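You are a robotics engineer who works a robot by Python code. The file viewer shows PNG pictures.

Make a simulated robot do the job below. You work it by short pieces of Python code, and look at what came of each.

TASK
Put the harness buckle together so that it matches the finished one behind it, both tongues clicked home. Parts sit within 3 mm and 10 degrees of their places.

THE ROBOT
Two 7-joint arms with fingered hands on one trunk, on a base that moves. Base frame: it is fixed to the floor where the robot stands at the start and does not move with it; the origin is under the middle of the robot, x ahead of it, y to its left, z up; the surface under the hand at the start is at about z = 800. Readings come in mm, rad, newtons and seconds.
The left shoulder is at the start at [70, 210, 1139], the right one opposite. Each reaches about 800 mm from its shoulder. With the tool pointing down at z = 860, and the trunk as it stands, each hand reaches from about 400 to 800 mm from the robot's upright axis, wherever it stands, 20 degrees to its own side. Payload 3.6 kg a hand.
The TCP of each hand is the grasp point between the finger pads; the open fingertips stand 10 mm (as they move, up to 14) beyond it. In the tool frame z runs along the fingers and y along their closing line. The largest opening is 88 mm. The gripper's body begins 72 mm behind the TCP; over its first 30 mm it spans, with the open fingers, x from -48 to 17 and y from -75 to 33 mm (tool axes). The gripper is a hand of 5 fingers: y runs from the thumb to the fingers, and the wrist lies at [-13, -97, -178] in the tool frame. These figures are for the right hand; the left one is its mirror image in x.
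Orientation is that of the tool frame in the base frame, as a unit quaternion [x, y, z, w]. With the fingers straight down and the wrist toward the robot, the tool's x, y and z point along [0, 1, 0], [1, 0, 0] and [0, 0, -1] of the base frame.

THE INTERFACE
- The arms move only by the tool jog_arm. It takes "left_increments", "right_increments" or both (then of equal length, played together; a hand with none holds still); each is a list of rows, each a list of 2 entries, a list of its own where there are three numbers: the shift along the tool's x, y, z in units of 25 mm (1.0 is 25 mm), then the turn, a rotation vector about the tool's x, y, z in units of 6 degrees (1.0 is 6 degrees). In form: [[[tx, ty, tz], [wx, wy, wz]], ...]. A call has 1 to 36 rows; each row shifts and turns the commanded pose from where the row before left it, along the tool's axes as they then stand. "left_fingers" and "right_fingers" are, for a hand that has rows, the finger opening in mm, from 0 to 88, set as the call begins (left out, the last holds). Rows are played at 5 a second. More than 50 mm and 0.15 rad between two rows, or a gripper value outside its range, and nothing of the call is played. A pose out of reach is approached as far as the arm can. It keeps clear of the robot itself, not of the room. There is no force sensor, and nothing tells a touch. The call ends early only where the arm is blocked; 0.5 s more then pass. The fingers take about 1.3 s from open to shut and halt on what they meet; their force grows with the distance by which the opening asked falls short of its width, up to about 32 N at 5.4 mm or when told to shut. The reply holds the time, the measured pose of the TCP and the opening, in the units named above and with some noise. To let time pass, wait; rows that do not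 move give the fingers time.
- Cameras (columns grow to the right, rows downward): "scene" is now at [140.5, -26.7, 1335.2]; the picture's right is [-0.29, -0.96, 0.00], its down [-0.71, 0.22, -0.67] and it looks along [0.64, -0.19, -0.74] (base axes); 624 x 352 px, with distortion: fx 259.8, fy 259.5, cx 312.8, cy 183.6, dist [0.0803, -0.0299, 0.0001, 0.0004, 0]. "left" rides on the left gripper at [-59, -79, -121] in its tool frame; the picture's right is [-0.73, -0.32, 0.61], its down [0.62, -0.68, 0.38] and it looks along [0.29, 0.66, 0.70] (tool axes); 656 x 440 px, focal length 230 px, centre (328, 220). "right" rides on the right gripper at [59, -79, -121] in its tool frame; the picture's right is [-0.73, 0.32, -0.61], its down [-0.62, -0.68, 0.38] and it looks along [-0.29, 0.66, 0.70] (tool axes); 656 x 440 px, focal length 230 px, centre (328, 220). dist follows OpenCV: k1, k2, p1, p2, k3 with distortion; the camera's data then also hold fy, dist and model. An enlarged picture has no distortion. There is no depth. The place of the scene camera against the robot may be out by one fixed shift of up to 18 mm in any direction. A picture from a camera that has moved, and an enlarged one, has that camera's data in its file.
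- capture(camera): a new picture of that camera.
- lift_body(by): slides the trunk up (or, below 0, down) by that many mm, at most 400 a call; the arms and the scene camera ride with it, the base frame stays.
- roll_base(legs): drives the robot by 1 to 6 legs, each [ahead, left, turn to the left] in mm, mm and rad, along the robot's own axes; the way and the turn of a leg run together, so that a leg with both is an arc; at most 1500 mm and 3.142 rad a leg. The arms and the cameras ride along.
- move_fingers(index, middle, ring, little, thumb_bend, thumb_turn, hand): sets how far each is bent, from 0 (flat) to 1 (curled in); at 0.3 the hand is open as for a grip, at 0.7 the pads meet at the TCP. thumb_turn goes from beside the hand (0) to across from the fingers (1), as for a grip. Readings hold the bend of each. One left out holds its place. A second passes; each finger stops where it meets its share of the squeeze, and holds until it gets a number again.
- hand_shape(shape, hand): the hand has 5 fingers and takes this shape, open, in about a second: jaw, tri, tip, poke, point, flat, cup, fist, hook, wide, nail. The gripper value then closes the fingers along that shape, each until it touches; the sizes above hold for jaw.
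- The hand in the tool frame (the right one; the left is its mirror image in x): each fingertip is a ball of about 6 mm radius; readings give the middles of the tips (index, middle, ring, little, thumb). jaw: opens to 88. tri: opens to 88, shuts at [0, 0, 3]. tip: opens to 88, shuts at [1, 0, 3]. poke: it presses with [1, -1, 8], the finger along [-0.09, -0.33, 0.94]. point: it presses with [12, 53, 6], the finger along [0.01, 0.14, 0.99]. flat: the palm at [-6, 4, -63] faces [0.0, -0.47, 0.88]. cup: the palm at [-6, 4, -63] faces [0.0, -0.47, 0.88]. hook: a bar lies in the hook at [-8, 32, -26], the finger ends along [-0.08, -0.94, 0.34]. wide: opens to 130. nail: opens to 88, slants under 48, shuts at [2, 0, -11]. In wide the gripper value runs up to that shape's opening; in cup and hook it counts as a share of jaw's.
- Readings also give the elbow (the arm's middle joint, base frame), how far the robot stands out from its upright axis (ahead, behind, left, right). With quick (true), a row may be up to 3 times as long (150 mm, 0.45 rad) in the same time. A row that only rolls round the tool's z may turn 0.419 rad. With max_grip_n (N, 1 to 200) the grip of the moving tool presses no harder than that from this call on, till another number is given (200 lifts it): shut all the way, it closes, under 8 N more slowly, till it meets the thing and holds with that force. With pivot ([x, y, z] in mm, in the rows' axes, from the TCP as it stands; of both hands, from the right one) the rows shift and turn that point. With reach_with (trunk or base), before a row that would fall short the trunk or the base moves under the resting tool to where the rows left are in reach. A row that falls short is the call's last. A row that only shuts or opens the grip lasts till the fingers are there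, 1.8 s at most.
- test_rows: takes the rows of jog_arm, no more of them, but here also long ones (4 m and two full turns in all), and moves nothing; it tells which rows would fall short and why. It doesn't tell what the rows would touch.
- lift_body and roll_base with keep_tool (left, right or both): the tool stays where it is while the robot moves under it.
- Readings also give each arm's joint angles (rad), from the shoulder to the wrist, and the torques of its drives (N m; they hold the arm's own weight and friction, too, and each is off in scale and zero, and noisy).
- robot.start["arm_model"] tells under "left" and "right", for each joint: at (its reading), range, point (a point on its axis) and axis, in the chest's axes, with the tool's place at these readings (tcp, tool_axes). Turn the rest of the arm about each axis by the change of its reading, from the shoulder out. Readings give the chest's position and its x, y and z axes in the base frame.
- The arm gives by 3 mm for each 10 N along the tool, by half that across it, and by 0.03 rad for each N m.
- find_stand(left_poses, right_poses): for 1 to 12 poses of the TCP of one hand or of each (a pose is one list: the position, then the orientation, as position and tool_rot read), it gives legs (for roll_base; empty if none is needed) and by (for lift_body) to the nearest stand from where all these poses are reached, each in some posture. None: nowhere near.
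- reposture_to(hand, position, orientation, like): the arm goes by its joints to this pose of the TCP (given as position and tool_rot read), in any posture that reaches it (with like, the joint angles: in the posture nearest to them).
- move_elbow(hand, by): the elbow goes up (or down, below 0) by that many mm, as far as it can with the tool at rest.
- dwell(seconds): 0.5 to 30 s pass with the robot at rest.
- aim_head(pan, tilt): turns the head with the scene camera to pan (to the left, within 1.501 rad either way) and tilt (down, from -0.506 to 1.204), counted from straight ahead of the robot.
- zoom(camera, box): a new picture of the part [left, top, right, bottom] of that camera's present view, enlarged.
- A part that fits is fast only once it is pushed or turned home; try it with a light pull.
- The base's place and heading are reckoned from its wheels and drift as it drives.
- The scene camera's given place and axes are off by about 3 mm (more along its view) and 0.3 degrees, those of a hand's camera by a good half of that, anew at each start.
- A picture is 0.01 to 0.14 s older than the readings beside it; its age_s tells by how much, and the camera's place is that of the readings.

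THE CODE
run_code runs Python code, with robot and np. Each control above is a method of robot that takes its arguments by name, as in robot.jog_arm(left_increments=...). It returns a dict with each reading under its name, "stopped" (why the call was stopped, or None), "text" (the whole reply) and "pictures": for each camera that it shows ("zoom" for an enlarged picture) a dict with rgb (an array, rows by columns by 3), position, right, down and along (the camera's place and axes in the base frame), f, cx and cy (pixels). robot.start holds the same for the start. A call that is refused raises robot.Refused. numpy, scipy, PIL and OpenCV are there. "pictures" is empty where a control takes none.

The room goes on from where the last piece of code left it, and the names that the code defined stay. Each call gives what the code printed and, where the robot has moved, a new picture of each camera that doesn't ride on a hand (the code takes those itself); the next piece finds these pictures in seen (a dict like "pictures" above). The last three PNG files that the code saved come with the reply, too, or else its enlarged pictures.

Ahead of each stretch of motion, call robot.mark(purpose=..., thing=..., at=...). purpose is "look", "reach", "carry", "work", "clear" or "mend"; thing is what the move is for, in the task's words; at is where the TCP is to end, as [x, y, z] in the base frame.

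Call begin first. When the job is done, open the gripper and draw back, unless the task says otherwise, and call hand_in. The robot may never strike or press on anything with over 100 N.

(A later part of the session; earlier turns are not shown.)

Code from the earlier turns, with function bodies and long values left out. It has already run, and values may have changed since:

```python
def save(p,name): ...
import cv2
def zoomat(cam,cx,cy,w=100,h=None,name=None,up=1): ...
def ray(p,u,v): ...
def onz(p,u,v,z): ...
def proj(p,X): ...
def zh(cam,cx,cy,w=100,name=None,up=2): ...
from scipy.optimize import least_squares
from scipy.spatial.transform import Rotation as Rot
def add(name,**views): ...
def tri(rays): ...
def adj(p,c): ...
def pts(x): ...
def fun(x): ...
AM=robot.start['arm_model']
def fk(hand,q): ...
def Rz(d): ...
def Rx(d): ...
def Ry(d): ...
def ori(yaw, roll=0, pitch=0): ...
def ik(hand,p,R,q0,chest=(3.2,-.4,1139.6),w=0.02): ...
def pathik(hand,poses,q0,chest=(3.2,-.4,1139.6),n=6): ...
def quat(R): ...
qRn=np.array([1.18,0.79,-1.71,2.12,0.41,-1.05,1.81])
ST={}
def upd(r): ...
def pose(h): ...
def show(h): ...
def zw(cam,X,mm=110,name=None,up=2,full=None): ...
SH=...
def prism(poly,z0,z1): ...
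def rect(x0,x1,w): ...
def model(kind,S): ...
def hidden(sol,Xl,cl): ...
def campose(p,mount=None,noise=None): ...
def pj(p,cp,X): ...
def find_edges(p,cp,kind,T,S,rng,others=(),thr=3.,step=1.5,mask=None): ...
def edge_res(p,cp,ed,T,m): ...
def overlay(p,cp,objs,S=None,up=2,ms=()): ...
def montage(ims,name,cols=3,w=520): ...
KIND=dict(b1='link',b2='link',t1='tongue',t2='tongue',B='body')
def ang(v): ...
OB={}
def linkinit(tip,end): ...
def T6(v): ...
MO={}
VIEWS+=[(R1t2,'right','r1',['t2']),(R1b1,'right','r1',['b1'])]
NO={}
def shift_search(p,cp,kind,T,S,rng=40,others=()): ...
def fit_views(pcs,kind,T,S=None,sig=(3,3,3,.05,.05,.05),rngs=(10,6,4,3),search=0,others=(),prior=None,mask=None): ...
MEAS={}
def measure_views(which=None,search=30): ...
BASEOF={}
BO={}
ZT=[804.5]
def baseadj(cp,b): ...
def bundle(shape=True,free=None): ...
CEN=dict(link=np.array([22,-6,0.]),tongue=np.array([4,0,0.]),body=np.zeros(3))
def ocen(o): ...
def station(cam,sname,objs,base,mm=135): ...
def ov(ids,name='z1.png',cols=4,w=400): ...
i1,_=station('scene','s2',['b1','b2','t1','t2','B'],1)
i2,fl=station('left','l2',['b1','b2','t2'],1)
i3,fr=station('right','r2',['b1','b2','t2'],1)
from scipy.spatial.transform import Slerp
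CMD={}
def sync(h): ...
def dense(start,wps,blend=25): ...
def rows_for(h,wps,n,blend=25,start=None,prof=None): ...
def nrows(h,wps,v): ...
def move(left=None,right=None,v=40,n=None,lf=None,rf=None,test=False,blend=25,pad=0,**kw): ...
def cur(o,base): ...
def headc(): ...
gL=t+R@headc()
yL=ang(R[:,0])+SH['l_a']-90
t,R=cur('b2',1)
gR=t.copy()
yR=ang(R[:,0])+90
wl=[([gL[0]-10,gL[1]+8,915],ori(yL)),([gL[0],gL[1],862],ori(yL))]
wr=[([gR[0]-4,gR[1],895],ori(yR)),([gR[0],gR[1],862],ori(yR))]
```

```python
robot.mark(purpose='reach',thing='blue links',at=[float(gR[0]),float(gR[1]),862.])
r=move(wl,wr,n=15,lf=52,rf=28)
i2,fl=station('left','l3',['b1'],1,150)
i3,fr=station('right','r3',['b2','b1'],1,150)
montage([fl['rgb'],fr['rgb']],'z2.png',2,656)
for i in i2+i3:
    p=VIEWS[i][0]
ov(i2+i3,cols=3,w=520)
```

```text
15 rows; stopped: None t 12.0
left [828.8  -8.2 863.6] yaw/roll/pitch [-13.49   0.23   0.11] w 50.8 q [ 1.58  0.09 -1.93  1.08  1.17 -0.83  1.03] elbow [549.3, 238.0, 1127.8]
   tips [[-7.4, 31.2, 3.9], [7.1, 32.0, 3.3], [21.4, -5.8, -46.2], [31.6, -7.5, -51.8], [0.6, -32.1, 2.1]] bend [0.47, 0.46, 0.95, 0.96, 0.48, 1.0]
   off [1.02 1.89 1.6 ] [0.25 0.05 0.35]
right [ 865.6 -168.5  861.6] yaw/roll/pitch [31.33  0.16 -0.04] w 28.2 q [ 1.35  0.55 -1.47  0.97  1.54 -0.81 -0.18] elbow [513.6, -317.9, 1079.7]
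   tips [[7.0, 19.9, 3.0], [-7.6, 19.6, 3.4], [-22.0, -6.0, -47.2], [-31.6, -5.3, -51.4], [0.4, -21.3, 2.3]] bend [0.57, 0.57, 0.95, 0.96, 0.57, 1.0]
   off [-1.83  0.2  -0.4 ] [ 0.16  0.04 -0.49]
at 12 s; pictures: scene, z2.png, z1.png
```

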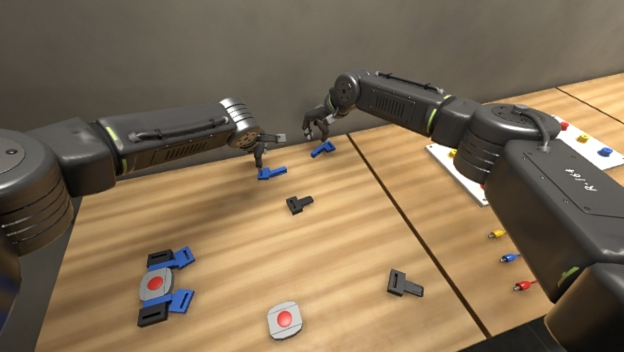

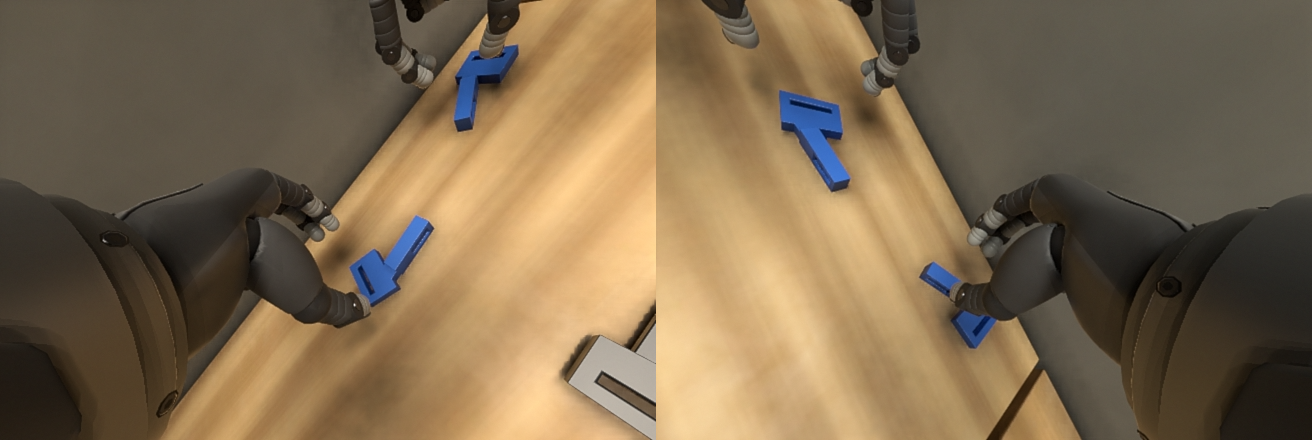

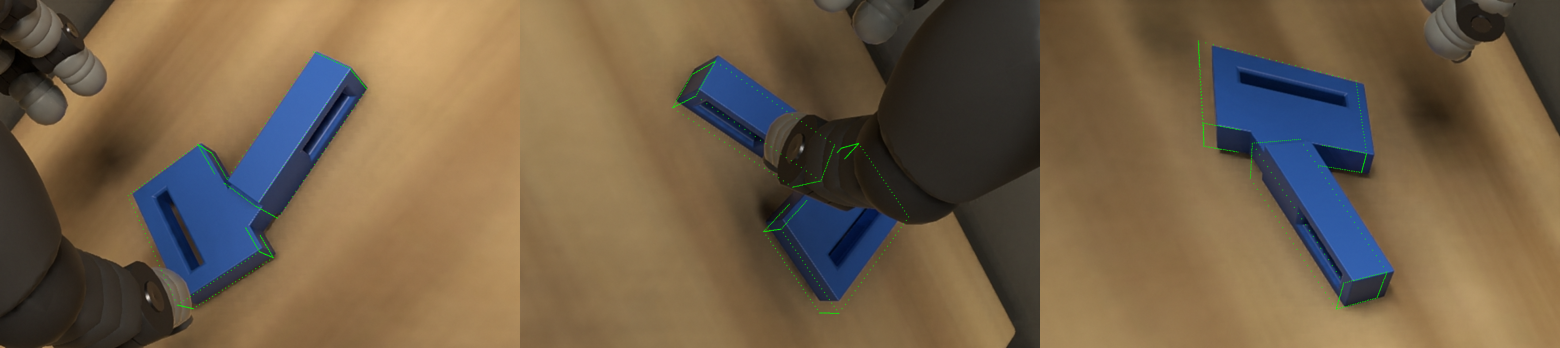

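```python
def bluemask(p,grow=7):
    im=p['rgb'].astype(int); m=((im[...,2]>im[...,0]+12)).astype(np.uint8); m=cv2.morphologyEx(m,cv2.MORPH_OPEN,np.ones((3,3)))
    m=cv2.dilate(m,np.ones((2*grow+1,2*grow+1)))
    def f(uv,X): return m[np.clip(uv[:,1].astype(int),0,m.shape[0]-1),np.clip(uv[:,0].astype(int),0,m.shape[1]-1)]>0
    return f
i4,_=station('left','l3',['b2'],1,150)
ids=i2+i3+i4
for i in ids: VIEWS[i][0]['mask']=bluemask(VIEWS[i][0])
def measure_views(which=None,search=30):
    for i,(p,c,s,os) in enumerate(VIEWS):
        if which is not None and i not in which: continue
        cp=baseadj(campose(p,MO[c],NO.get(s)),BO.get(BASEOF.get(s)))
        for o in os:
            T,ms,q=fit_views([(p,cp)],KIND[o],T6(OB[o]),search=search,sig=(5,5,5,.02,.02,.03),mask=p.get('mask'))
            MEAS[(i,o)]=ms[0]; p['T_'+o]=T
            print(i,c,s,o,'n %d med %.2f'%q,T[0]-OB[o][:3])
measure_views(ids,search=24); bundle(); ov(ids,cols=4)
def tipsw(h):
    p,R=pose(h); return np.array(ST[h+'_fingertips'])@R.T+p
def draw_tips(p,cp,hs,im,up=2):
    for h in hs:
        for X in tipsw(h)[[0,1,4]]:
            c=(X-cp[0])@cp[1]
            if c[2]<10: continue
            d=(X-cp[0])/np.linalg.norm(X-cp[0]); a=np.cross(d,[0,0,1.]); a/=np.linalg.norm(a); b=np.cross(d,a)
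            th=np.linspace(0,2*np.pi,40)
            for u,v in pj(p,cp,X+6*(np.outer(np.cos(th),a)+np.outer(np.sin(th),b)))*up: cv2.circle(im,(int(u),int(v)),1,(255,255,0),-1)
    return im
ims=[]
for cam,h in(('left','left'),('right','right'),('left','right'),('right','left')):
    p=zw(cam,pose(h)[0]+[0,0,-3],110); cp=campose(p,MO[cam]); ims.append(draw_tips(p,cp,[h],overlay(p,cp,[])))
montage(ims,'z2.png',2,780)
```

```text
26 left l3 b1 n 220 med 0.23 [ 1.37 -0.79 -3.05]
27 right r3 b2 n 162 med 0.17 [ 2.88  1.38 -2.38]
28 right r3 b1 n 241 med 0.24 [ 3.2   1.61 -2.81]
29 left l3 b2 n 238 med 0.23 [ 1.65 -0.74 -3.11]
cost 158.13095571004297 table z 802.36 +- 1.31
{'H': 7.7, 't_hw': 20.73, 't_hl': 26.52, 't_bw': 9.85, 't_bt': 3.16, 't_bl': 31.51, 't_tl': 35.46, 't_tw': 7.9, 't_tt': 1.47, 'l_x0': -15.3, 'l_x1': 30.09, 'l_w': 5.87, 'l_wl': 11.0, 'l_wh': 4.5, 'l_hx': 32.54, 'l_hy': -4.86, 'l_a': -22.07, 'l_hw': 18.79, 'l_hl': 28.49, 'l_ht': 4.77, 'b_L': 27.68, 'b_w': 15.53, 'b_x1': 22.61, 'b_y1': 22.51, 'b_x2': 9.84, 'b_y2': 26.43}
scene [-9.61  6.6  16.37] [-0.03  0.    0.08]
left [-1.78  0.24 -1.74] [-0.09 -0.1  -0.05]
right [ 0.79 -1.11 -3.77] [-0.    0.08 -0.06]
l0 [-0.57  0.36 -0.22] [-0.07  0.13 -0.07]
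l2 [ 0.6  -0.56 -0.14] [-0.15  0.15  0.06]
l3 [-0.29  0.3   0.35] [ 0.02 -0.01 -0.1 ]
r0 [ 1.08 -0.73 -1.04] [-0.05  0.08 -0.01]
r1 [-0.58  0.51  0.56] [ 0.12 -0.06 -0.02]
r2 [-0.11  0.15  0.51] [-0.03 -0.06  0.06]
r3 [-0.09 -0.1   0.03] [-0.05 -0.03  0.06]
s0 [-0.65 -0.04  0.2 ] [ 0.02  0.   -0.04]
s2 [ 0.21  0.07 -0.49] [-0.03 -0.04  0.04]
B [459.01  14.23 810.06  91.77]
b1 [823.25 -56.18 810.06  98.3 ]
b2 [ 866.92 -169.27  810.06  -58.12]
t1 [ 453.77 -216.08  810.06 -127.45]
t2 [700.7  -75.42 810.06 -80.71]
{1: array([-3.04, -0.9 ,  0.01])}
at 12 s; pictures: z1.png, z2.png
```

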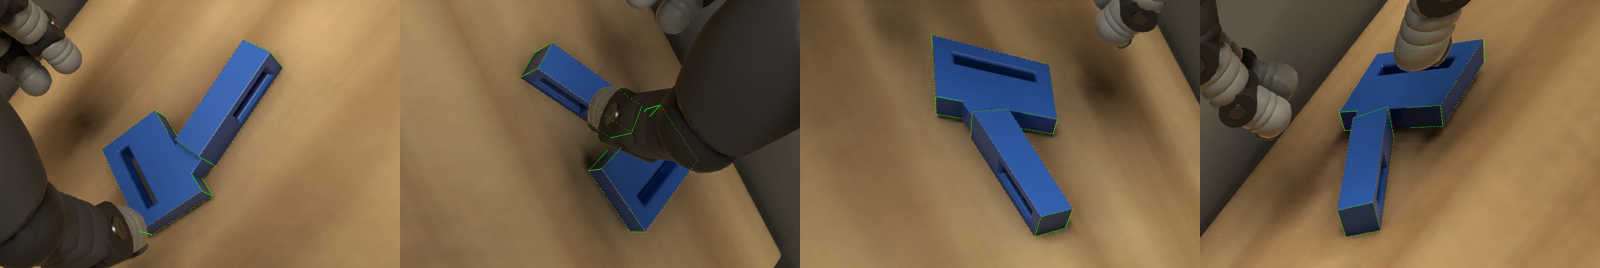

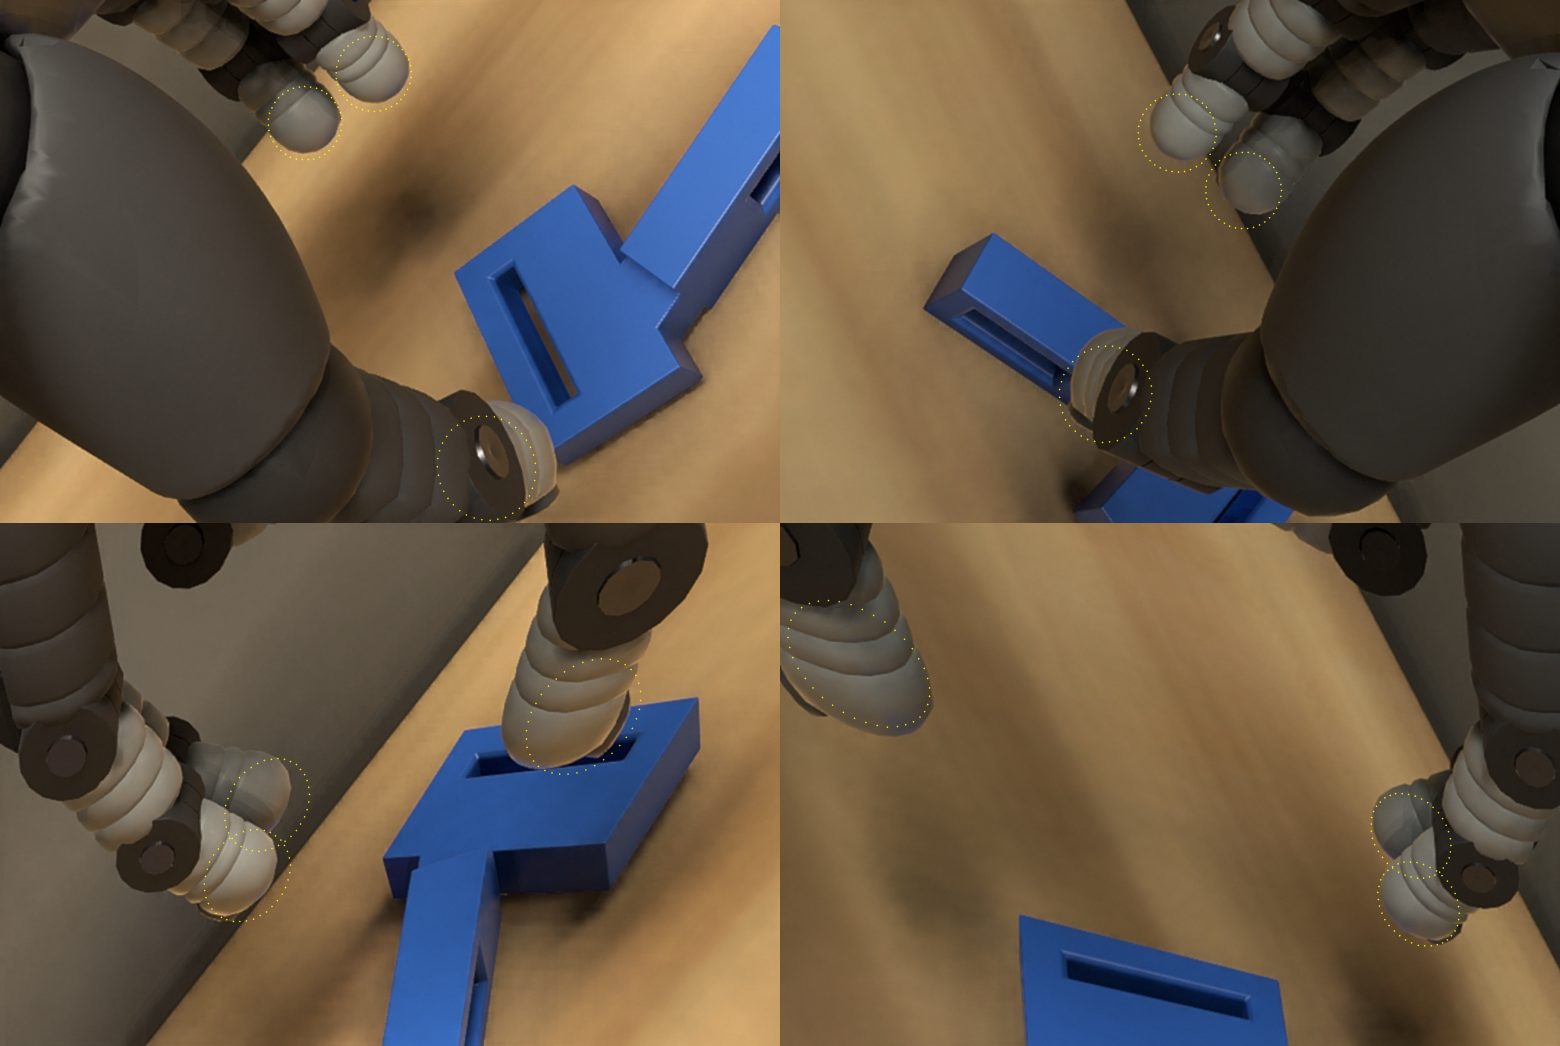

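```python
TIP=[]
sc=656/780
pics={}
for cam,h in(('left','left'),('right','right'),('left','right'),('right','left')): pics[cam,h]=zw(cam,pose(h)[0]+[0,0,-3],110)
SN={'left':'l3','right':'r3'}
for (cam,h),lst in {('left','left'):[(376,69),(306,119),(500,458)],('right','right'):[(403,128),(471,183),(339,378)],
     ('left','right'):[(238,347),(256,270),(562,189)],('right','left'):[(642,377),(630,303),(78,145)]}.items():
    for X,uv in zip(tipsw(h)[[0,1,4]],lst): TIP.append((pics[cam,h],cam,SN[cam],SN[h],X,np.array(uv)*sc))
def tipres(mo,no):
    r=[]
    for p,cam,s,sh,X,uv in TIP:
        cp=campose(p,mo[cam],no[s] if s!=sh else None); X=X+(no[sh][:3] if s!=sh else 0)
        d=cp[1]@np.array([(uv[0]-p['cx'])/p['f'],(uv[1]-p['cy'])/p['f'],1]); d/=np.linalg.norm(d)
        e=X-cp[0]; r.append(e-d*(e@d))
    return np.array(r)
import inspect
def bundle(shape=True,verbose=True):
    sk=[k for k in SH if k not in('l_x0','l_wl','l_wh')] if shape else []
    st=sorted({v[2] for v in VIEWS}); obs_=sorted({o for v in VIEWS for o in v[3]}); cams=['scene','left','right']; bs=sorted({b for b in BASEOF.values() if b})
    x0=np.r_[[SH[k] for k in sk],np.concatenate([MO[c] for c in cams]),np.concatenate([NO.get(s,np.zeros(6)) for s in st]),np.concatenate([OB[o][[0,1,3]] for o in obs_]),np.concatenate([BO.get(b,np.zeros(3)) for b in bs]+[[]]),ZT[0]]
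    for p,c,s,_ in VIEWS:
        if '_cp' not in p: p['_cp']=campose(p)
    def un(x):
        S=dict(SH); S.update(zip(sk,x)); i=len(sk); mo={c:x[i+6*j:i+6*j+6] for j,c in enumerate(cams)}; i+=18
        no={s:x[i+6*j:i+6*j+6] for j,s in enumerate(st)}; i+=6*len(st)
        ob={o:np.array([x[i+3*j],x[i+3*j+1],x[-1]+S['H'],x[i+3*j+2],0,0]) for j,o in enumerate(obs_)}; i+=3*len(obs_)
        bo={b:x[i+3*j:i+3*j+3] for j,b in enumerate(bs)}
        return S,mo,no,ob,bo
    def f(x):
        S,mo,no,ob,bo=un(x); eds={k:model(k,S)[1] for k in('link','tongue','body')}; Ts={o:T6(ob[o]) for o in ob}; r=[]
        Rm={c:cv2.Rodrigues(mo[c][3:].copy())[0] for c in cams}; Rn={s:cv2.Rodrigues(no[s][3:].copy())[0] for s in st}; Rb={b:Rz(bo[b][2]) for b in bs}; c0=np.array([600,0,0.])
        for (i,o),m in MEAS.items():
            if len(m['idx'])==0: continue
            p,c,s,_=VIEWS[i]; o_,Rc=p['_cp']; o_=o_+Rc@mo[c][:3]+no[s][:3]; Rc=Rn[s]@Rc@Rm[c]; b=BASEOF.get(s)
            if b: o_=Rb[b]@(o_-c0)+c0+np.array([bo[b][0],bo[b][1],0]); Rc=Rb[b]@Rc
            e=edge_res(p,(o_,Rc),eds[KIND[o]],Ts[o],m)
            r.append(np.sign(e)*np.sqrt(np.log1p(e**2))/2.5)
        r.append(mo['scene']/[11,11,11,.005,.005,.005])
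        for c in('left','right'): r.append(mo[c]/[1.3,1.3,2,.003,.003,.003])
        for s in st: r.append(no[s]/[.5,.5,.5,.0015,.0015,.0015])
        for b in bs: r.append(bo[b]/[5,5,.5])
        r.append(np.array([S[k]-SH[k] for k in sk])/2); r.append(tipres(mo,no).ravel()/.9)
        return np.concatenate(r)
    s=least_squares(f,x0,x_scale='jac',max_nfev=8); S,mo,no,ob,bo=un(s.x)
    cov=np.linalg.inv(s.jac.T@s.jac)
    SH.update(S);MO.update(mo);NO.update(no);OB.update(ob);BO.update(bo);ZT[0]=s.x[-1]
    print('cost',s.cost,'table z %.2f +- %.2f'%(ZT[0],cov[-1,-1]**.5))
    if shape: print({k:round(float(v),2) for k,v in SH.items()})
    for c in cams: print(c,MO[c][:3],np.degrees(MO[c][3:]))
    if verbose:
        for s_ in st: print(s_,NO[s_][:3],np.degrees(NO[s_][3:]))
    for o in obs_: print(o,OB[o][:4])
    print(BO)
print(tipres(MO,NO)); bundle(); print(tipres(MO,NO))
```

```text
[[-0.22  0.82 -0.05]
 [-0.32  0.62 -0.13]
 [ 0.12  1.91  0.75]
 [-0.83 -0.29 -0.74]
 [-1.17 -0.47 -1.08]
 [-2.07 -0.94 -1.19]
 [-1.11 -0.03 -1.23]
 [-1.46  0.33 -2.08]
 [-1.99 -0.41 -1.36]
 [-0.53  0.05 -0.32]
 [ 0.02 -0.61 -0.72]
 [ 0.24  0.56  0.77]]
cost 140.19473002905153 table z 799.63 +- 0.70
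{'H': 7.75, 't_hw': 20.85, 't_hl': 26.67, 't_bw': 9.91, 't_bt': 3.16, 't_bl': 31.68, 't_tl': 35.65, 't_tw': 7.93, 't_tt': 1.47, 'l_x0': -15.3, 'l_x1': 30.35, 'l_w': 5.91, 'l_wl': 11.0, 'l_wh': 4.5, 'l_hx': 32.81, 'l_hy': -4.89, 'l_a': -22.07, 'l_hw': 18.89, 'l_hl': 28.7, 'l_ht': 4.79, 'b_L': 27.83, 'b_w': 15.62, 'b_x1': 22.73, 'b_y1': 22.63, 'b_x2': 9.89, 'b_y2': 26.57}
scene [-10.85   9.16  14.61] [0.02 0.1  0.22]
left [-2.39  1.7  -1.01] [0.02 0.1  0.07]
right [-0.29 -0.33 -3.37] [-0.09  0.14  0.06]
l0 [-0.39  0.4   0.11] [ 0.02  0.03 -0.  ]
l2 [ 0.06 -0.22 -0.17] [-0.07  0.01  0.09]
l3 [-0.19 -0.3  -0.43] [ 0.02  0.01 -0.11]
r0 [ 0.73 -0.72 -0.43] [-0.04  0.04 -0.03]
r1 [-0.28  0.54  0.56] [ 0.11 -0.08 -0.03]
r2 [-0.26  0.4   0.62] [-0.03 -0.04  0.01]
r3 [ 0.32 -0.11 -0.23] [-0.05  0.05  0.03]
s0 [-0.04 -0.2   0.27] [ 0.02  0.02 -0.03]
s2 [ 0.05  0.22 -0.3 ] [-0.01 -0.03  0.01]
B [459.04  15.46 807.39  91.61]
b1 [825.21 -56.45 807.39  98.13]
b2 [ 868.72 -170.18  807.39  -58.27]
t1 [ 453.1  -215.98  807.39 -127.61]
t2 [701.87 -75.37 807.39 -80.89]
{1: array([-1.41, -1.59,  0.05])}
[[ 0.37 -0.05  0.34]
 [ 0.29 -0.16  0.24]
 [ 0.57  1.04  0.65]
 [ 0.1   0.17  0.09]
 [-0.22 -0.03 -0.2 ]
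 [-1.03 -0.68 -0.55]
 [-0.13 -0.33  0.13]
 [-0.48  0.1  -0.68]
 [-0.97 -0.78 -0.04]
 [-0.25  0.27  0.12]
 [ 0.24 -0.36 -0.26]
 [ 0.29  0.76  1.03]]
at 12 s; pictures: 076_zoom.png, 078_zoom.png, 080_zoom.png
```

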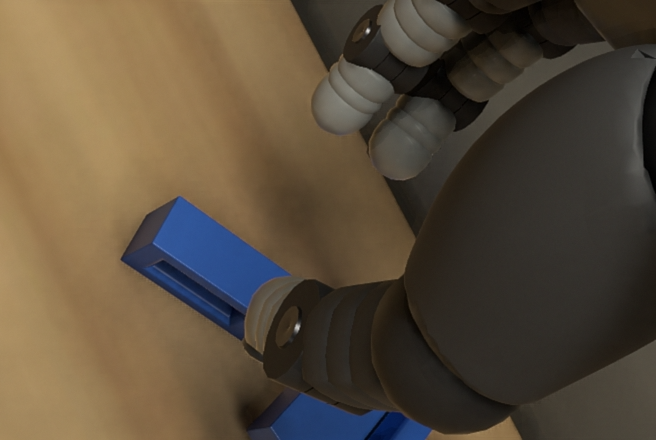

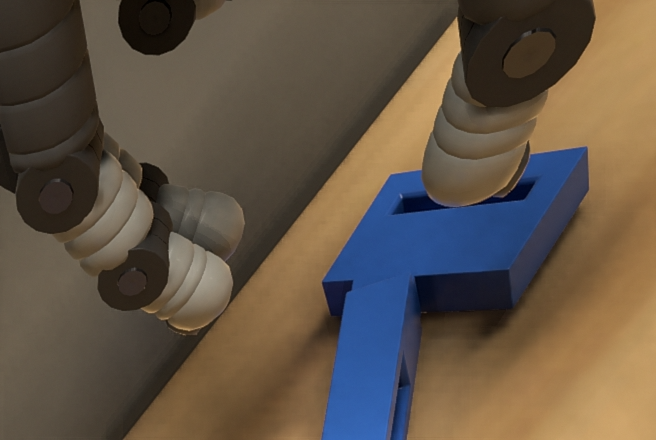

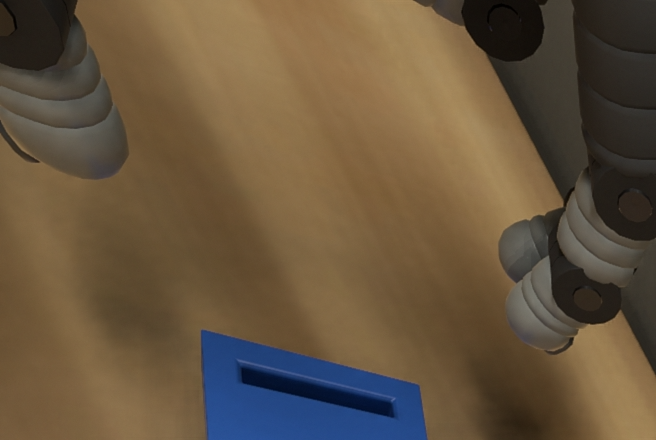

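```python
sync('left');sync('right')
t,R=cur('b1',1); gL=t+R@headc(); yL=ang(R[:,0])+SH['l_a']-90
t,R=cur('b2',1); gR=t.copy(); yR=ang(R[:,0])+90
gL=gL-NO['l3'][:3]; gR=gR-NO['r3'][:3]; gL[2]=811.2; gR[2]=811.2
print(gL,yL,gR,yR)
robot.mark(purpose='reach',thing='blue links',at=gR.tolist())
r=move([(gL+[0,0,20],ori(yL)),(gL,ori(yL))],[(gR+[0,0,20],ori(yR)),(gR,ori(yR))],n=7,blend=10)
print(ST['left_joint torques'],ST['right_joint torques'])
def look(items,name='z1.png',cols=2,w=780,objs=()):
    ims=[];ps=[]
    for cam,X,mm in items:
        X=np.array(X,float); full=robot.capture(camera=cam)['pictures'][cam]
        p=zw(cam,X-campose(full)[1]@MO[cam][:3],mm,full=full); ps.append(p); ims.append(overlay(p,campose(p,MO[cam]),objs))
    montage(ims,name,cols,w); return ps
ps=look([('left',gL,120),('right',gR,120),('left',gR,100),('right',gL,100)],objs=[('link',cur('b1',1)),('link',cur('b2',1))])
```

```text
[830.47  -7.67 811.2 ] -13.989161322170403 [ 869.65 -168.72  811.2 ] 31.68007759539004
7 rows; stopped: None t 13.8
left [829.2  -9.6 811.5] yaw/roll/pitch [-13.97  -0.12  -0.34] w 50.8 q [ 1.46  0.06 -1.94  0.98  1.1  -0.74  1.03] elbow [543.1, 227.2, 1091.9]
   tips [[-7.4, 31.2, 3.9], [7.1, 32.0, 3.3], [21.4, -5.8, -46.2], [31.6, -7.5, -51.8], [0.6, -32.1, 2.1]] bend [0.47, 0.46, 0.95, 0.96, 0.48, 1.0]
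   off [-1.27 -1.93  0.3 ] [-0.2  -0.3   0.02]
right [ 872.1 -168.6  812.8] yaw/roll/pitch [31.95  0.26  0.01] w 28.2 q [ 1.26  0.48 -1.43  0.82  1.57 -0.75 -0.31] elbow [513.9, -299.3, 1053.5]
   tips [[7.0, 19.9, 3.0], [-7.6, 19.6, 3.4], [-22.0, -6.0, -47.2], [-31.6, -5.3, -51.4], [0.4, -21.3, 2.3]] bend [0.57, 0.57, 0.95, 0.96, 0.57, 1.0]
   off [2.45 0.12 1.6 ] [0.21 0.14 0.27]
[18.62, -0.01, 3.47, -0.83, -0.3, 0.35, 0.02] [13.48, 0.73, 3.84, 0.21, 0.11, 0.44, 0.0]
at 14 s; pictures: scene, z1.png
```

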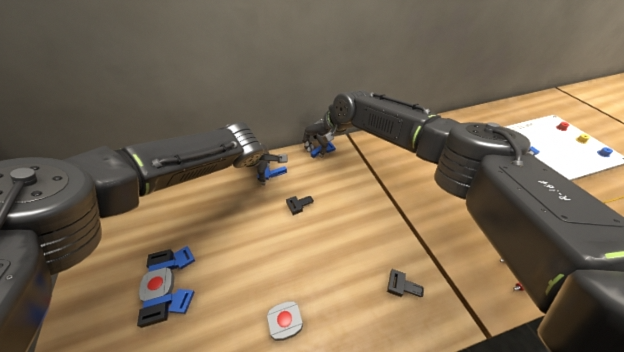

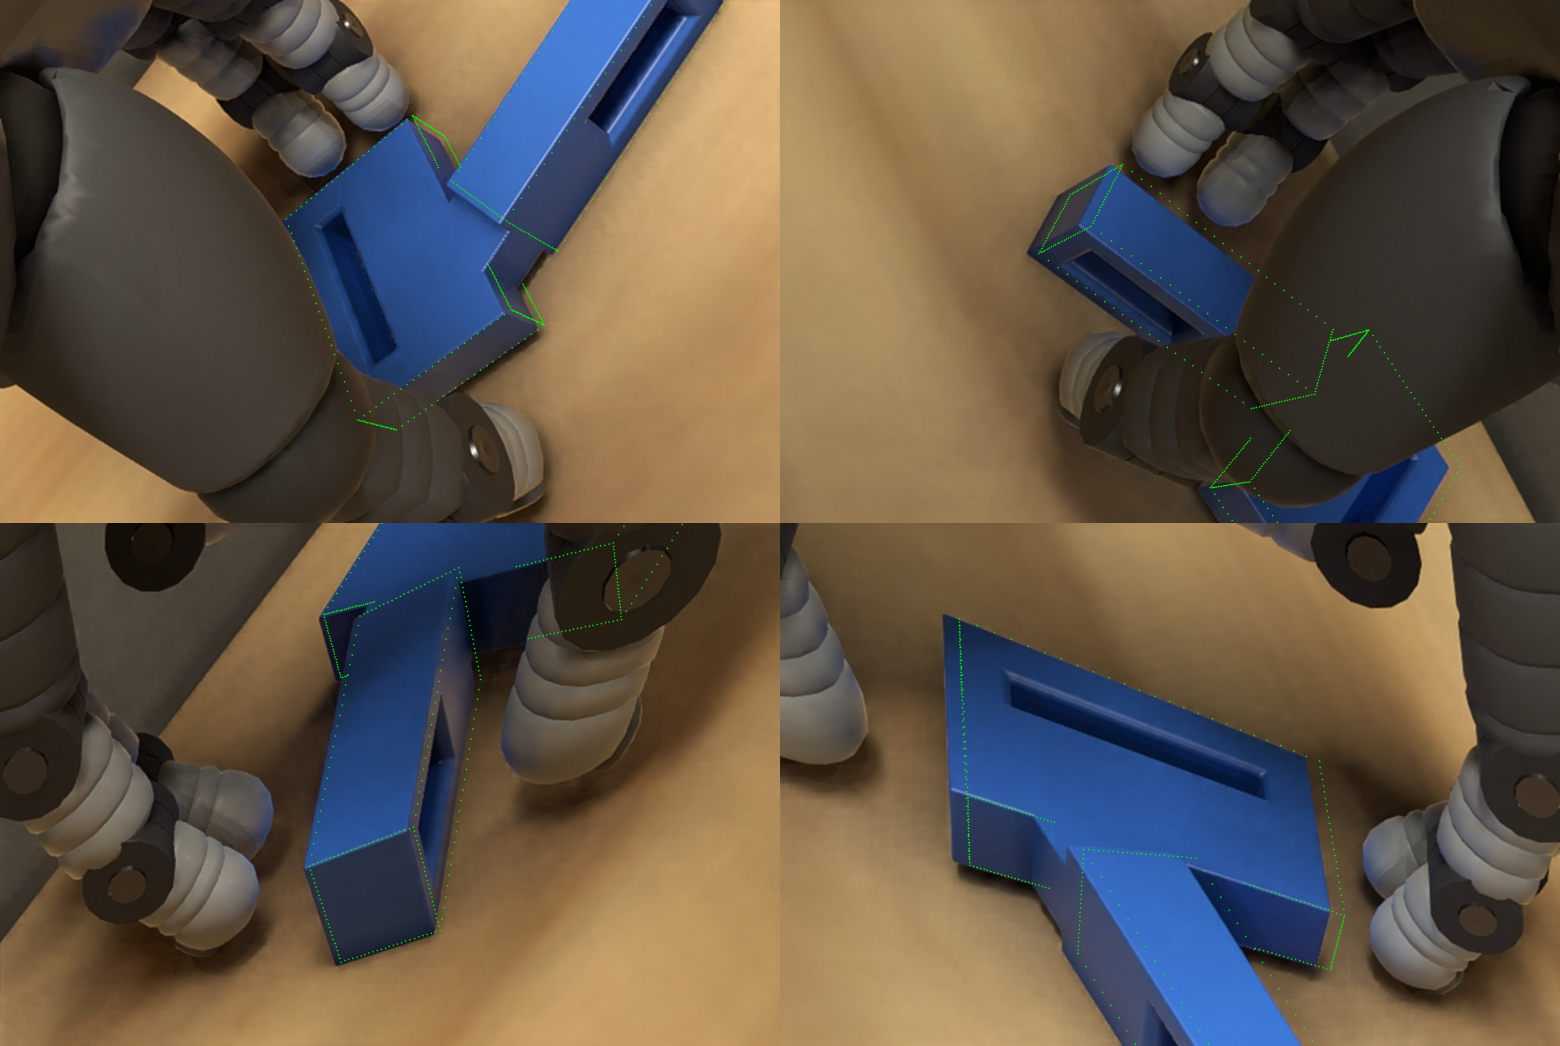

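```python
CT={}
def cam_in_tool(h):
    """nominal camera pose in the tool frame, averaged over the pictures so far"""
    o=[];Q=[]
    for p,c,s,_ in VIEWS:
        if c==h and 'st' in p:
            t=np.array(p['st'][h+'_position']);R=Rot.from_quat(p['st'][h+'_tool_rot']).as_matrix(); cp=campose(p)
            o.append(R.T@(cp[0]-t)); Q.append(R.T@cp[1])
    print(h,np.array(o).tolist().__len__(),np.mean(o,0),np.std(o,0)); return np.mean(o,0),Rot.from_matrix(np.array(Q)).mean().as_matrix()
for h in('left','right'): CT[h]=cam_in_tool(h)
def tool_of(p):
    """tool pose that goes with a hand picture"""
    o,Rc=campose(p); oc,Qc=CT[p['cam']]; R=Rc@Qc.T; return o-R@oc,R
def rel(A,B): return A[1].T@(B[0]-A[0]),A[1].T@B[1]
def mul(A,B): return A[0]+A[1]@B[0],A[1]@B[1]
def inv(A): return -A[1].T@A[0],A[1].T
def eul(R): return Rot.from_matrix(R).as_euler('ZYX',degrees=True)
for p,o in((ps[0],'b1'),(ps[1],'b2'),(ps[2],'b2'),(ps[3],'b1')):
    T,ms,q=fit_views([(p,campose(p,MO[p['cam']]))],'link',cur(o,1),sig=(3,3,3,.003,.003,.03),mask=bluemask(p),search=20)
    print(p['cam'],o,T[0],eul(T[1]),q, 'tool',tool_of(p)[0])
    if (p['cam'],o) in(('left','b1'),('right','b2')):
        Tr=rel(tool_of(p),T); print('   in tool: window',Tr[0],'head',Tr[0]+Tr[1]@headc())
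for k in range(4): print(robot.capture(camera='left')['pictures']['left']['position'],robot.capture(camera='right')['pictures']['right']['position'])
```

```text
left 5 [ -59.95  -79.42 -119.34] [0.27 0.43 0.2 ]
right 7 [  57.89  -77.67 -120.38] [0.58 0.73 0.66]
left b1 [826.49 -54.18 807.95] [98.01 -0.02  0.02] (153, np.float64(0.20987462999342182)) tool [829.47  -8.82 811.67]
   in tool: window [-44.7    8.11   3.97] head [1.88 0.32 3.69]
right b2 [ 868.59 -167.89  806.39] [-58.45   0.01   0.  ] (109, np.float64(0.24030060428572486)) tool [ 869.57 -168.19  812.44]
   in tool: window [ 0.73 -0.66  6.06] head [-45.31 -11.21   5.79]
left b2 [ 869.91 -167.82  807.77] [-58.24   0.03  -0.01] (153, np.float64(0.2867802212613944)) tool [829.47  -8.82 811.67]
right b1 [825.15 -54.32 806.89] [98.04 -0.03  0.06] (176, np.float64(0.23977476558819394)) tool [ 869.57 -168.19  812.44]
[737.7 -47.  931.1] [ 773.6 -160.6  933.3]
[737.7 -47.  931.1] [ 773.6 -160.6  933.3]
[737.7 -47.  931.1] [ 773.6 -160.6  933.3]
[737.7 -47.  931.1] [ 773.6 -160.6  933.3]
at 14 s; pictures: none, as the robot has not moved
```

```python
CTC={}
for h in('left','right'):
    p=pics[h,h]; Tt=(np.array(p['st'][h+'_position']),Rot.from_quat(p['st'][h+'_tool_rot']).as_matrix())
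    cp=campose(p,MO[h]); a=rel(Tt,cp); print(h,'raw',rel(Tt,campose(p))[0],'cal',a[0])
    for pp,c,s,_ in VIEWS:
        if c==h and 'st' in pp:
            Tt2=(np.array(pp['st'][h+'_position']),Rot.from_quat(pp['st'][h+'_tool_rot']).as_matrix()); b=rel(Tt2,campose(pp)); print('  ',s,b[0],np.degrees(Rot.from_matrix(b[1]@CT[h][1].T).as_rotvec()))
    CTC[h]=a
def tool_of(p): return mul(campose(p,MO[p['cam']]),inv(CTC[p['cam']]))
for p,o in((ps[0],'b1'),(ps[1],'b2')):
    T,ms,q=fit_views([(p,campose(p,MO[p['cam']]))],'link',cur(o,1),sig=(3,3,3,.003,.003,.03),mask=bluemask(p),search=20)
    Tr=rel(tool_of(p),T); print(p['cam'],'tool',tool_of(p)[0],'in tool: window',Tr[0],'head',Tr[0]+Tr[1]@headc())
```

```text
left raw [ -60.28  -79.95 -119.59] cal [ -57.78  -81.02 -121.09]
   l2 [ -59.72  -79.07 -119.18] [0.05 0.02 0.06]
   l2 [ -59.72  -79.07 -119.18] [0.05 0.02 0.06]
   l2 [ -59.72  -79.07 -119.18] [0.05 0.02 0.06]
   l3 [ -60.28  -79.95 -119.59] [-0.07 -0.04 -0.09]
   l3 [ -60.28  -79.95 -119.59] [-0.07 -0.04 -0.09]
right raw [  57.75  -76.52 -121.4 ] cal [  59.14  -78.6  -123.7 ]
   r1 [  58.78  -78.3  -120.19] [ 0.01 -0.18 -0.09]
   r1 [  58.78  -78.3  -120.19] [ 0.01 -0.18 -0.09]
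   r2 [  57.39  -78.01 -119.82] [-0.05  0.12  0.08]
   r2 [  57.39  -78.01 -119.82] [-0.05  0.12  0.08]
   r2 [  57.39  -78.01 -119.82] [-0.05  0.12  0.08]
   r3 [  57.75  -76.52 -121.4 ] [ 0.07 -0.01 -0.03]
   r3 [  57.75  -76.52 -121.4 ] [ 0.07 -0.01 -0.03]
left tool [830.01  -8.66 811.36] in tool: window [-44.98   7.71   3.62] head [ 1.59 -0.16  3.38]
right tool [ 868.62 -168.64  811.5 ] in tool: window [0.62 0.37 5.11] head [-45.43 -10.15   4.83]
at 14 s; pictures: none, as the robot has not moved
```

```python
Z=[[0,0,0],[0,0,0]]
robot.mark(purpose='reach',thing='blue links',at=[869.6,-168.7,810.7])
r=upd(robot.jog_arm(right_increments=[[[0.5/25,0.3/25,1.7/25],[0,0,0]]]))
r=upd(robot.jog_arm(left_increments=[Z],right_increments=[Z],left_fingers=0,right_fingers=0,max_grip_n=15)); print(r['stopped'],r['time_s']); show('left');show('right')
ps=look([('left',gL,120),('right',gR,120),('left',gR,100),('right',gL,100)],objs=[('link',cur('b1',1)),('link',cur('b2',1))])
```

```text
None 16.5
left [829.1  -9.4 811.4] yaw/roll/pitch [-13.97  -0.12  -0.34] w 31.9 q [ 1.46  0.06 -1.94  0.98  1.1  -0.74  1.03] elbow [546.4, 228.8, 1091.3]
   tips [[-8.4, 22.6, 3.2], [7.2, 22.3, 2.8], [20.2, -6.5, -53.0], [29.6, -5.8, -57.5], [-0.9, -22.9, 1.5]] bend [0.55, 0.55, 1.0, 1.0, 0.55, 1.0]
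right [ 870.1 -168.7  812.2] yaw/roll/pitch [31.95  0.26  0.01] w 3.2 q [ 1.26  0.47 -1.43  0.81  1.57 -0.75 -0.32] elbow [510.6, -299.4, 1052.6]
   tips [[5.4, 5.7, 3.9], [-6.7, 5.6, 2.9], [-21.0, -5.6, -51.8], [-31.0, -5.8, -56.8], [-0.2, -10.2, 2.0]] bend [0.69, 0.7, 1.0, 1.0, 0.66, 1.0]
at 16 s; pictures: scene, z1.png
```

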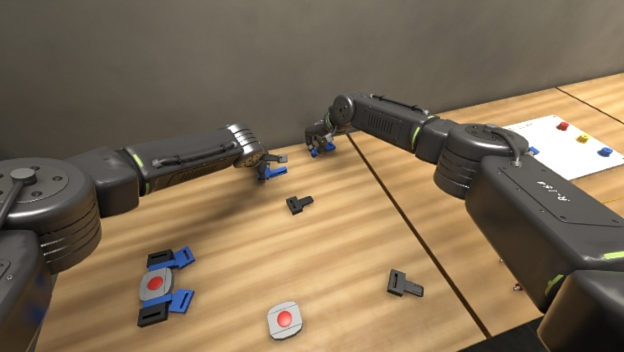

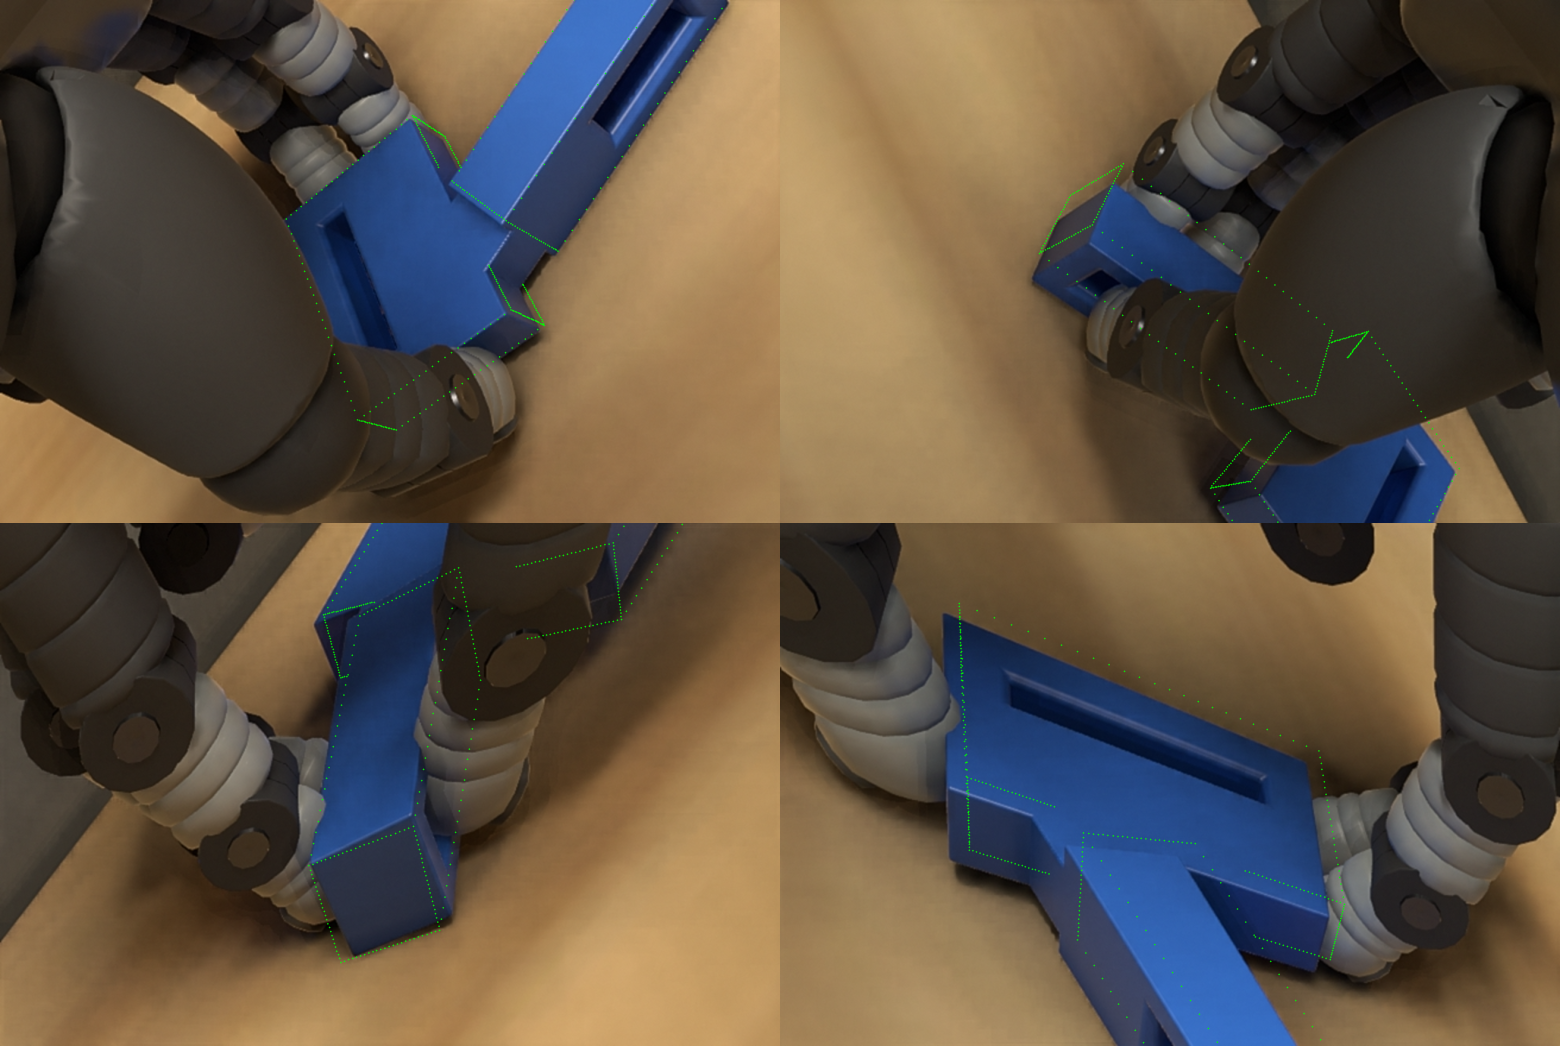

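```python
def best_ik(hand,p,R,q0,ch):
    q=q0
    for k in range(3): q,e,a,el=ik(hand,p,R,q,ch,w=0.004)
    rg=np.array(AM[hand]['range']); m=np.minimum(q-rg[:,0],rg[:,1]-q)
    return q,e+a,m.min(),int(m.argmin())+1
tasks=[('right','t1',(461,-205,811),ori(142.4,13),[1.6,0.68,-2.13,1.36,2.37,-1.3,-2.1]),
 ('right','ins',(460,-38,811),ori(1.6,13),qRn),('left','ins',(458,68,811),ori(1.6,-19),qRn),
 ('left','t2',(700,-62,811),ori(9,-19),[1.24,-0.07,-1.5,0.63,0.86,-0.74,1.23]),
 ('left','put1',(506,-27,811),ori(-110),[1.33,0.28,-1.67,1.16,2.05,-1.06,-1.28]),
 ('left','put2',(504,60,811),ori(-66),[1.14,0.66,-1.47,1.66,1.37,-0.81,-0.24])]
for bx,by,bz in((0,0,0),(30,0,0),(50,0,0),(50,25,0),(50,0,50),(30,0,50),(70,25,50),(70,0,0)):
    ch=(3+bx,by,1139+bz); s=''
    for h,n,p,R,q0 in tasks:
        q,e,m,j=best_ik(h,p,R,np.array(q0),ch); s+=' %s.%s %.2f(J%d)%s'%(h[0],n,m,j,'!' if e>.5 else '')
    print(bx,by,bz,s)
def inhand(h,guess,pl,verbose=True,sig=(3,3,3,.15,.15,.1),kind='link',search=0,masks=True,rngs=(14,10,6,4,3)):
    own=[p for p in pl if p['cam']==h][0]; Tt=tool_of(own)
    p=own; T,ms,q=fit_views([(p,campose(p,MO[h]))],kind,mul(Tt,guess),sig=sig,mask=bluemask(p) if kind=='link' else p.get('mask'),search=search,rngs=rngs)
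    G=rel(Tt,T)
    if verbose: print(h,'in tool',G[0],'world',T[0],eul(T[1]),q)
    return G,overlay(p,campose(p,MO[h]),[(kind,T)],ms=ms)
GL,im1=inhand('left',rel(tool_of(ps[0]),cur('b1',1)),ps[:1],search=16)
T2,ms,q=fit_views([(ps[2],campose(ps[2],MO['left']))],'link',cur('b2',1),sig=(3,3,3,.15,.15,.1),mask=bluemask(ps[2]),rngs=(16,14,10,6,4,3)); print(T2[0],eul(T2[1]),q)
GR,im2=inhand('right',rel(tool_of(ps[1]),T2),ps[1:2],search=16)
montage([im1,im2,overlay(ps[2],campose(ps[2],MO['left']),[('link',T2)],ms=ms)],'z1.png',3,520)
```

```text
0 0 0  r.t1 0.00(J6) r.ins 0.30(J6) l.ins 0.35(J6) l.t2 0.30(J2) l.put1 0.38(J6) l.put2 0.61(J6)
30 0 0  r.t1 0.06(J6) r.ins 0.25(J6) l.ins 0.28(J4) l.t2 0.44(J2) l.put1 0.43(J6) l.put2 0.60(J6)
50 0 0  r.t1 0.09(J6) r.ins 0.21(J6) l.ins 0.22(J4) l.t2 0.50(J2) l.put1 0.45(J6) l.put2 0.59(J4)
50 25 0  r.t1 0.07(J6) r.ins 0.22(J6) l.ins 0.22(J6) l.t2 0.42(J2) l.put1 0.46(J6) l.put2 0.59(J6)
50 0 50  r.t1 0.12(J6) r.ins 0.22(J6) l.ins 0.30(J6) l.t2 0.44(J2) l.put1 0.47(J6) l.put2 0.63(J6)
30 0 50  r.t1 0.09(J6) r.ins 0.26(J6) l.ins 0.34(J6) l.t2 0.36(J2) l.put1 0.44(J6) l.put2 0.64(J6)
70 25 50  r.t1 0.13(J6) r.ins 0.20(J6) l.ins 0.21(J6) l.t2 0.41(J2) l.put1 0.50(J6) l.put2 0.62(J6)
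70 0 0  r.t1 0.12(J6) r.ins 0.17(J6) l.ins 0.16(J4) l.t2 0.47(J6) l.put1 0.48(J6) l.put2 0.51(J4)
left in tool [-45.67   7.13   3.35] world [825.77 -54.45 808.02] [97.81 -0.57  0.46] (151, np.float64(0.05165998883014303))
[ 869.25 -168.66  808.61] [-56.33   0.09  -5.72] (136, np.float64(0.35205991153211347))
right in tool [-0.37 -1.05  1.63] world [ 867.63 -170.85  806.71] [-56.36   0.25  -5.54] (86, np.float64(0.2102050565720956))
at 16 s; pictures: z1.png
```

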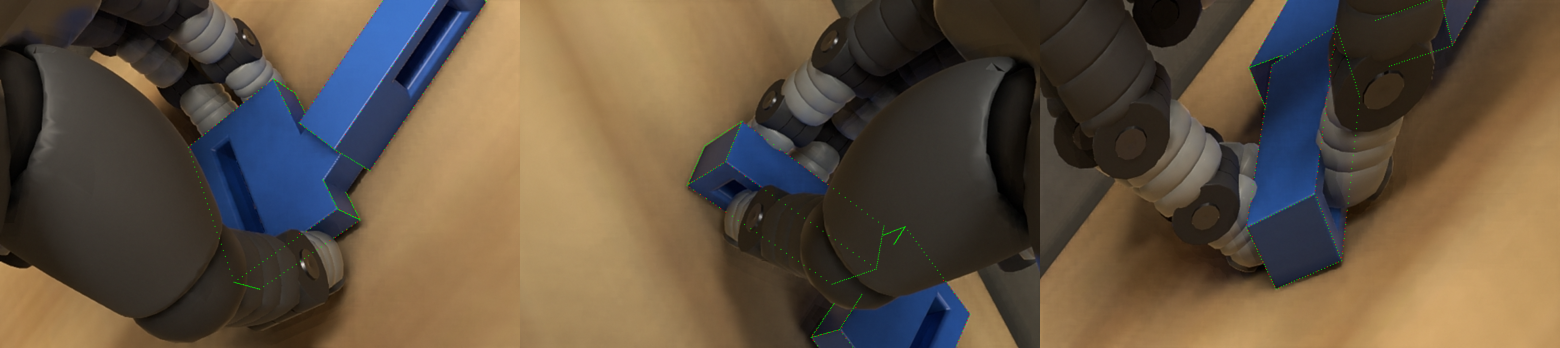

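```python
sync('left');sync('right')
pL,RL=CMD['left'];pR,RR=CMD['right']
wl=[(pL+[-4,0,45],RL),([740,0,895],ori(-60)),([632,-5,890],ori(-110))]
wr=[(pR+[-4,0,45],RR),([770,-200,915],ori(22,10)),([660,-220,950],ori(10,30))]
r=move(wl,wr,test=True)
if 'every row is in reach' in r['text']:
    robot.mark(purpose='carry',thing='blue links',at=[632,-5,890])
    r=move(wl,wr,v=34)
    ps=look([('left',pose('left')[0],130),('right',pose('right')[0],130)])
    GL,im1=inhand('left',GL,ps[:1]); GR,im2=inhand('right',GR,ps[1:2]); montage([im1,im2],'z1.png',2,656)
```

```text
19 rows: every row is in reach
left fingertips at the last pose, as now bent (base frame): [[618.0, -22.0, 887.0], [632.0, -27.0, 887.0], [655.0, -5.0, 943.0], [663.0, -9.0, 948.0], [640.0, 18.0, 888.0]]
right fingertips at the last pose, as now bent (base frame): [[664.0, -211.0, 948.0], [667.0, -223.0, 942.0], [662.0, -264.0, 983.0], [664.0, -275.0, 982.0], [650.0, -220.0, 946.0]]
23 rows; stopped: None t 21.8
left [632.5  -4.6 889.5] yaw/roll/pitch [-109.92   -0.11   -0.02] w 31.9 q [ 1.46  0.42 -1.63  1.57  1.97 -1.03 -0.94] elbow [532.8, 338.8, 1105.2]
   tips [[-7.2, 22.0, 3.5], [7.2, 22.3, 2.8], [20.9, -4.8, -55.0], [31.0, -3.9, -59.1], [-0.9, -22.9, 1.5]] bend [0.55, 0.55, 1.0, 1.0, 0.55, 1.0]
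   off [ 0.5  0.4 -0.5] [0.02 0.11 0.08]
right [ 659.3 -219.   947.4] yaw/roll/pitch [10.23 29.69 -0.28] w 2.7 q [ 1.32  1.38 -1.42  2.01  1.63 -0.7   0.56] elbow [325.7, -482.9, 1122.1]
   tips [[8.8, 4.2, 3.8], [-7.8, 6.4, 3.3], [-22.3, -3.9, -54.5], [-31.1, -5.3, -59.2], [-0.2, -10.2, 2.0]] bend [0.7, 0.7, 1.0, 1.0, 0.66, 1.0]
   off [-0.7  1.  -2.6] [-0.26 -0.29  0.1 ]
left in tool [-45.67   7.79   3.97] world [588.78   2.2  885.82] [1.27 0.21 0.66] (124, np.float64(0.1918961607186218))
right in tool [-0.38 -1.13  2.02] world [ 656.24 -219.57  946.55] [-73.69  31.24  -3.33] (107, np.float64(0.25977927723195204))
at 22 s; pictures: scene, z1.png
```

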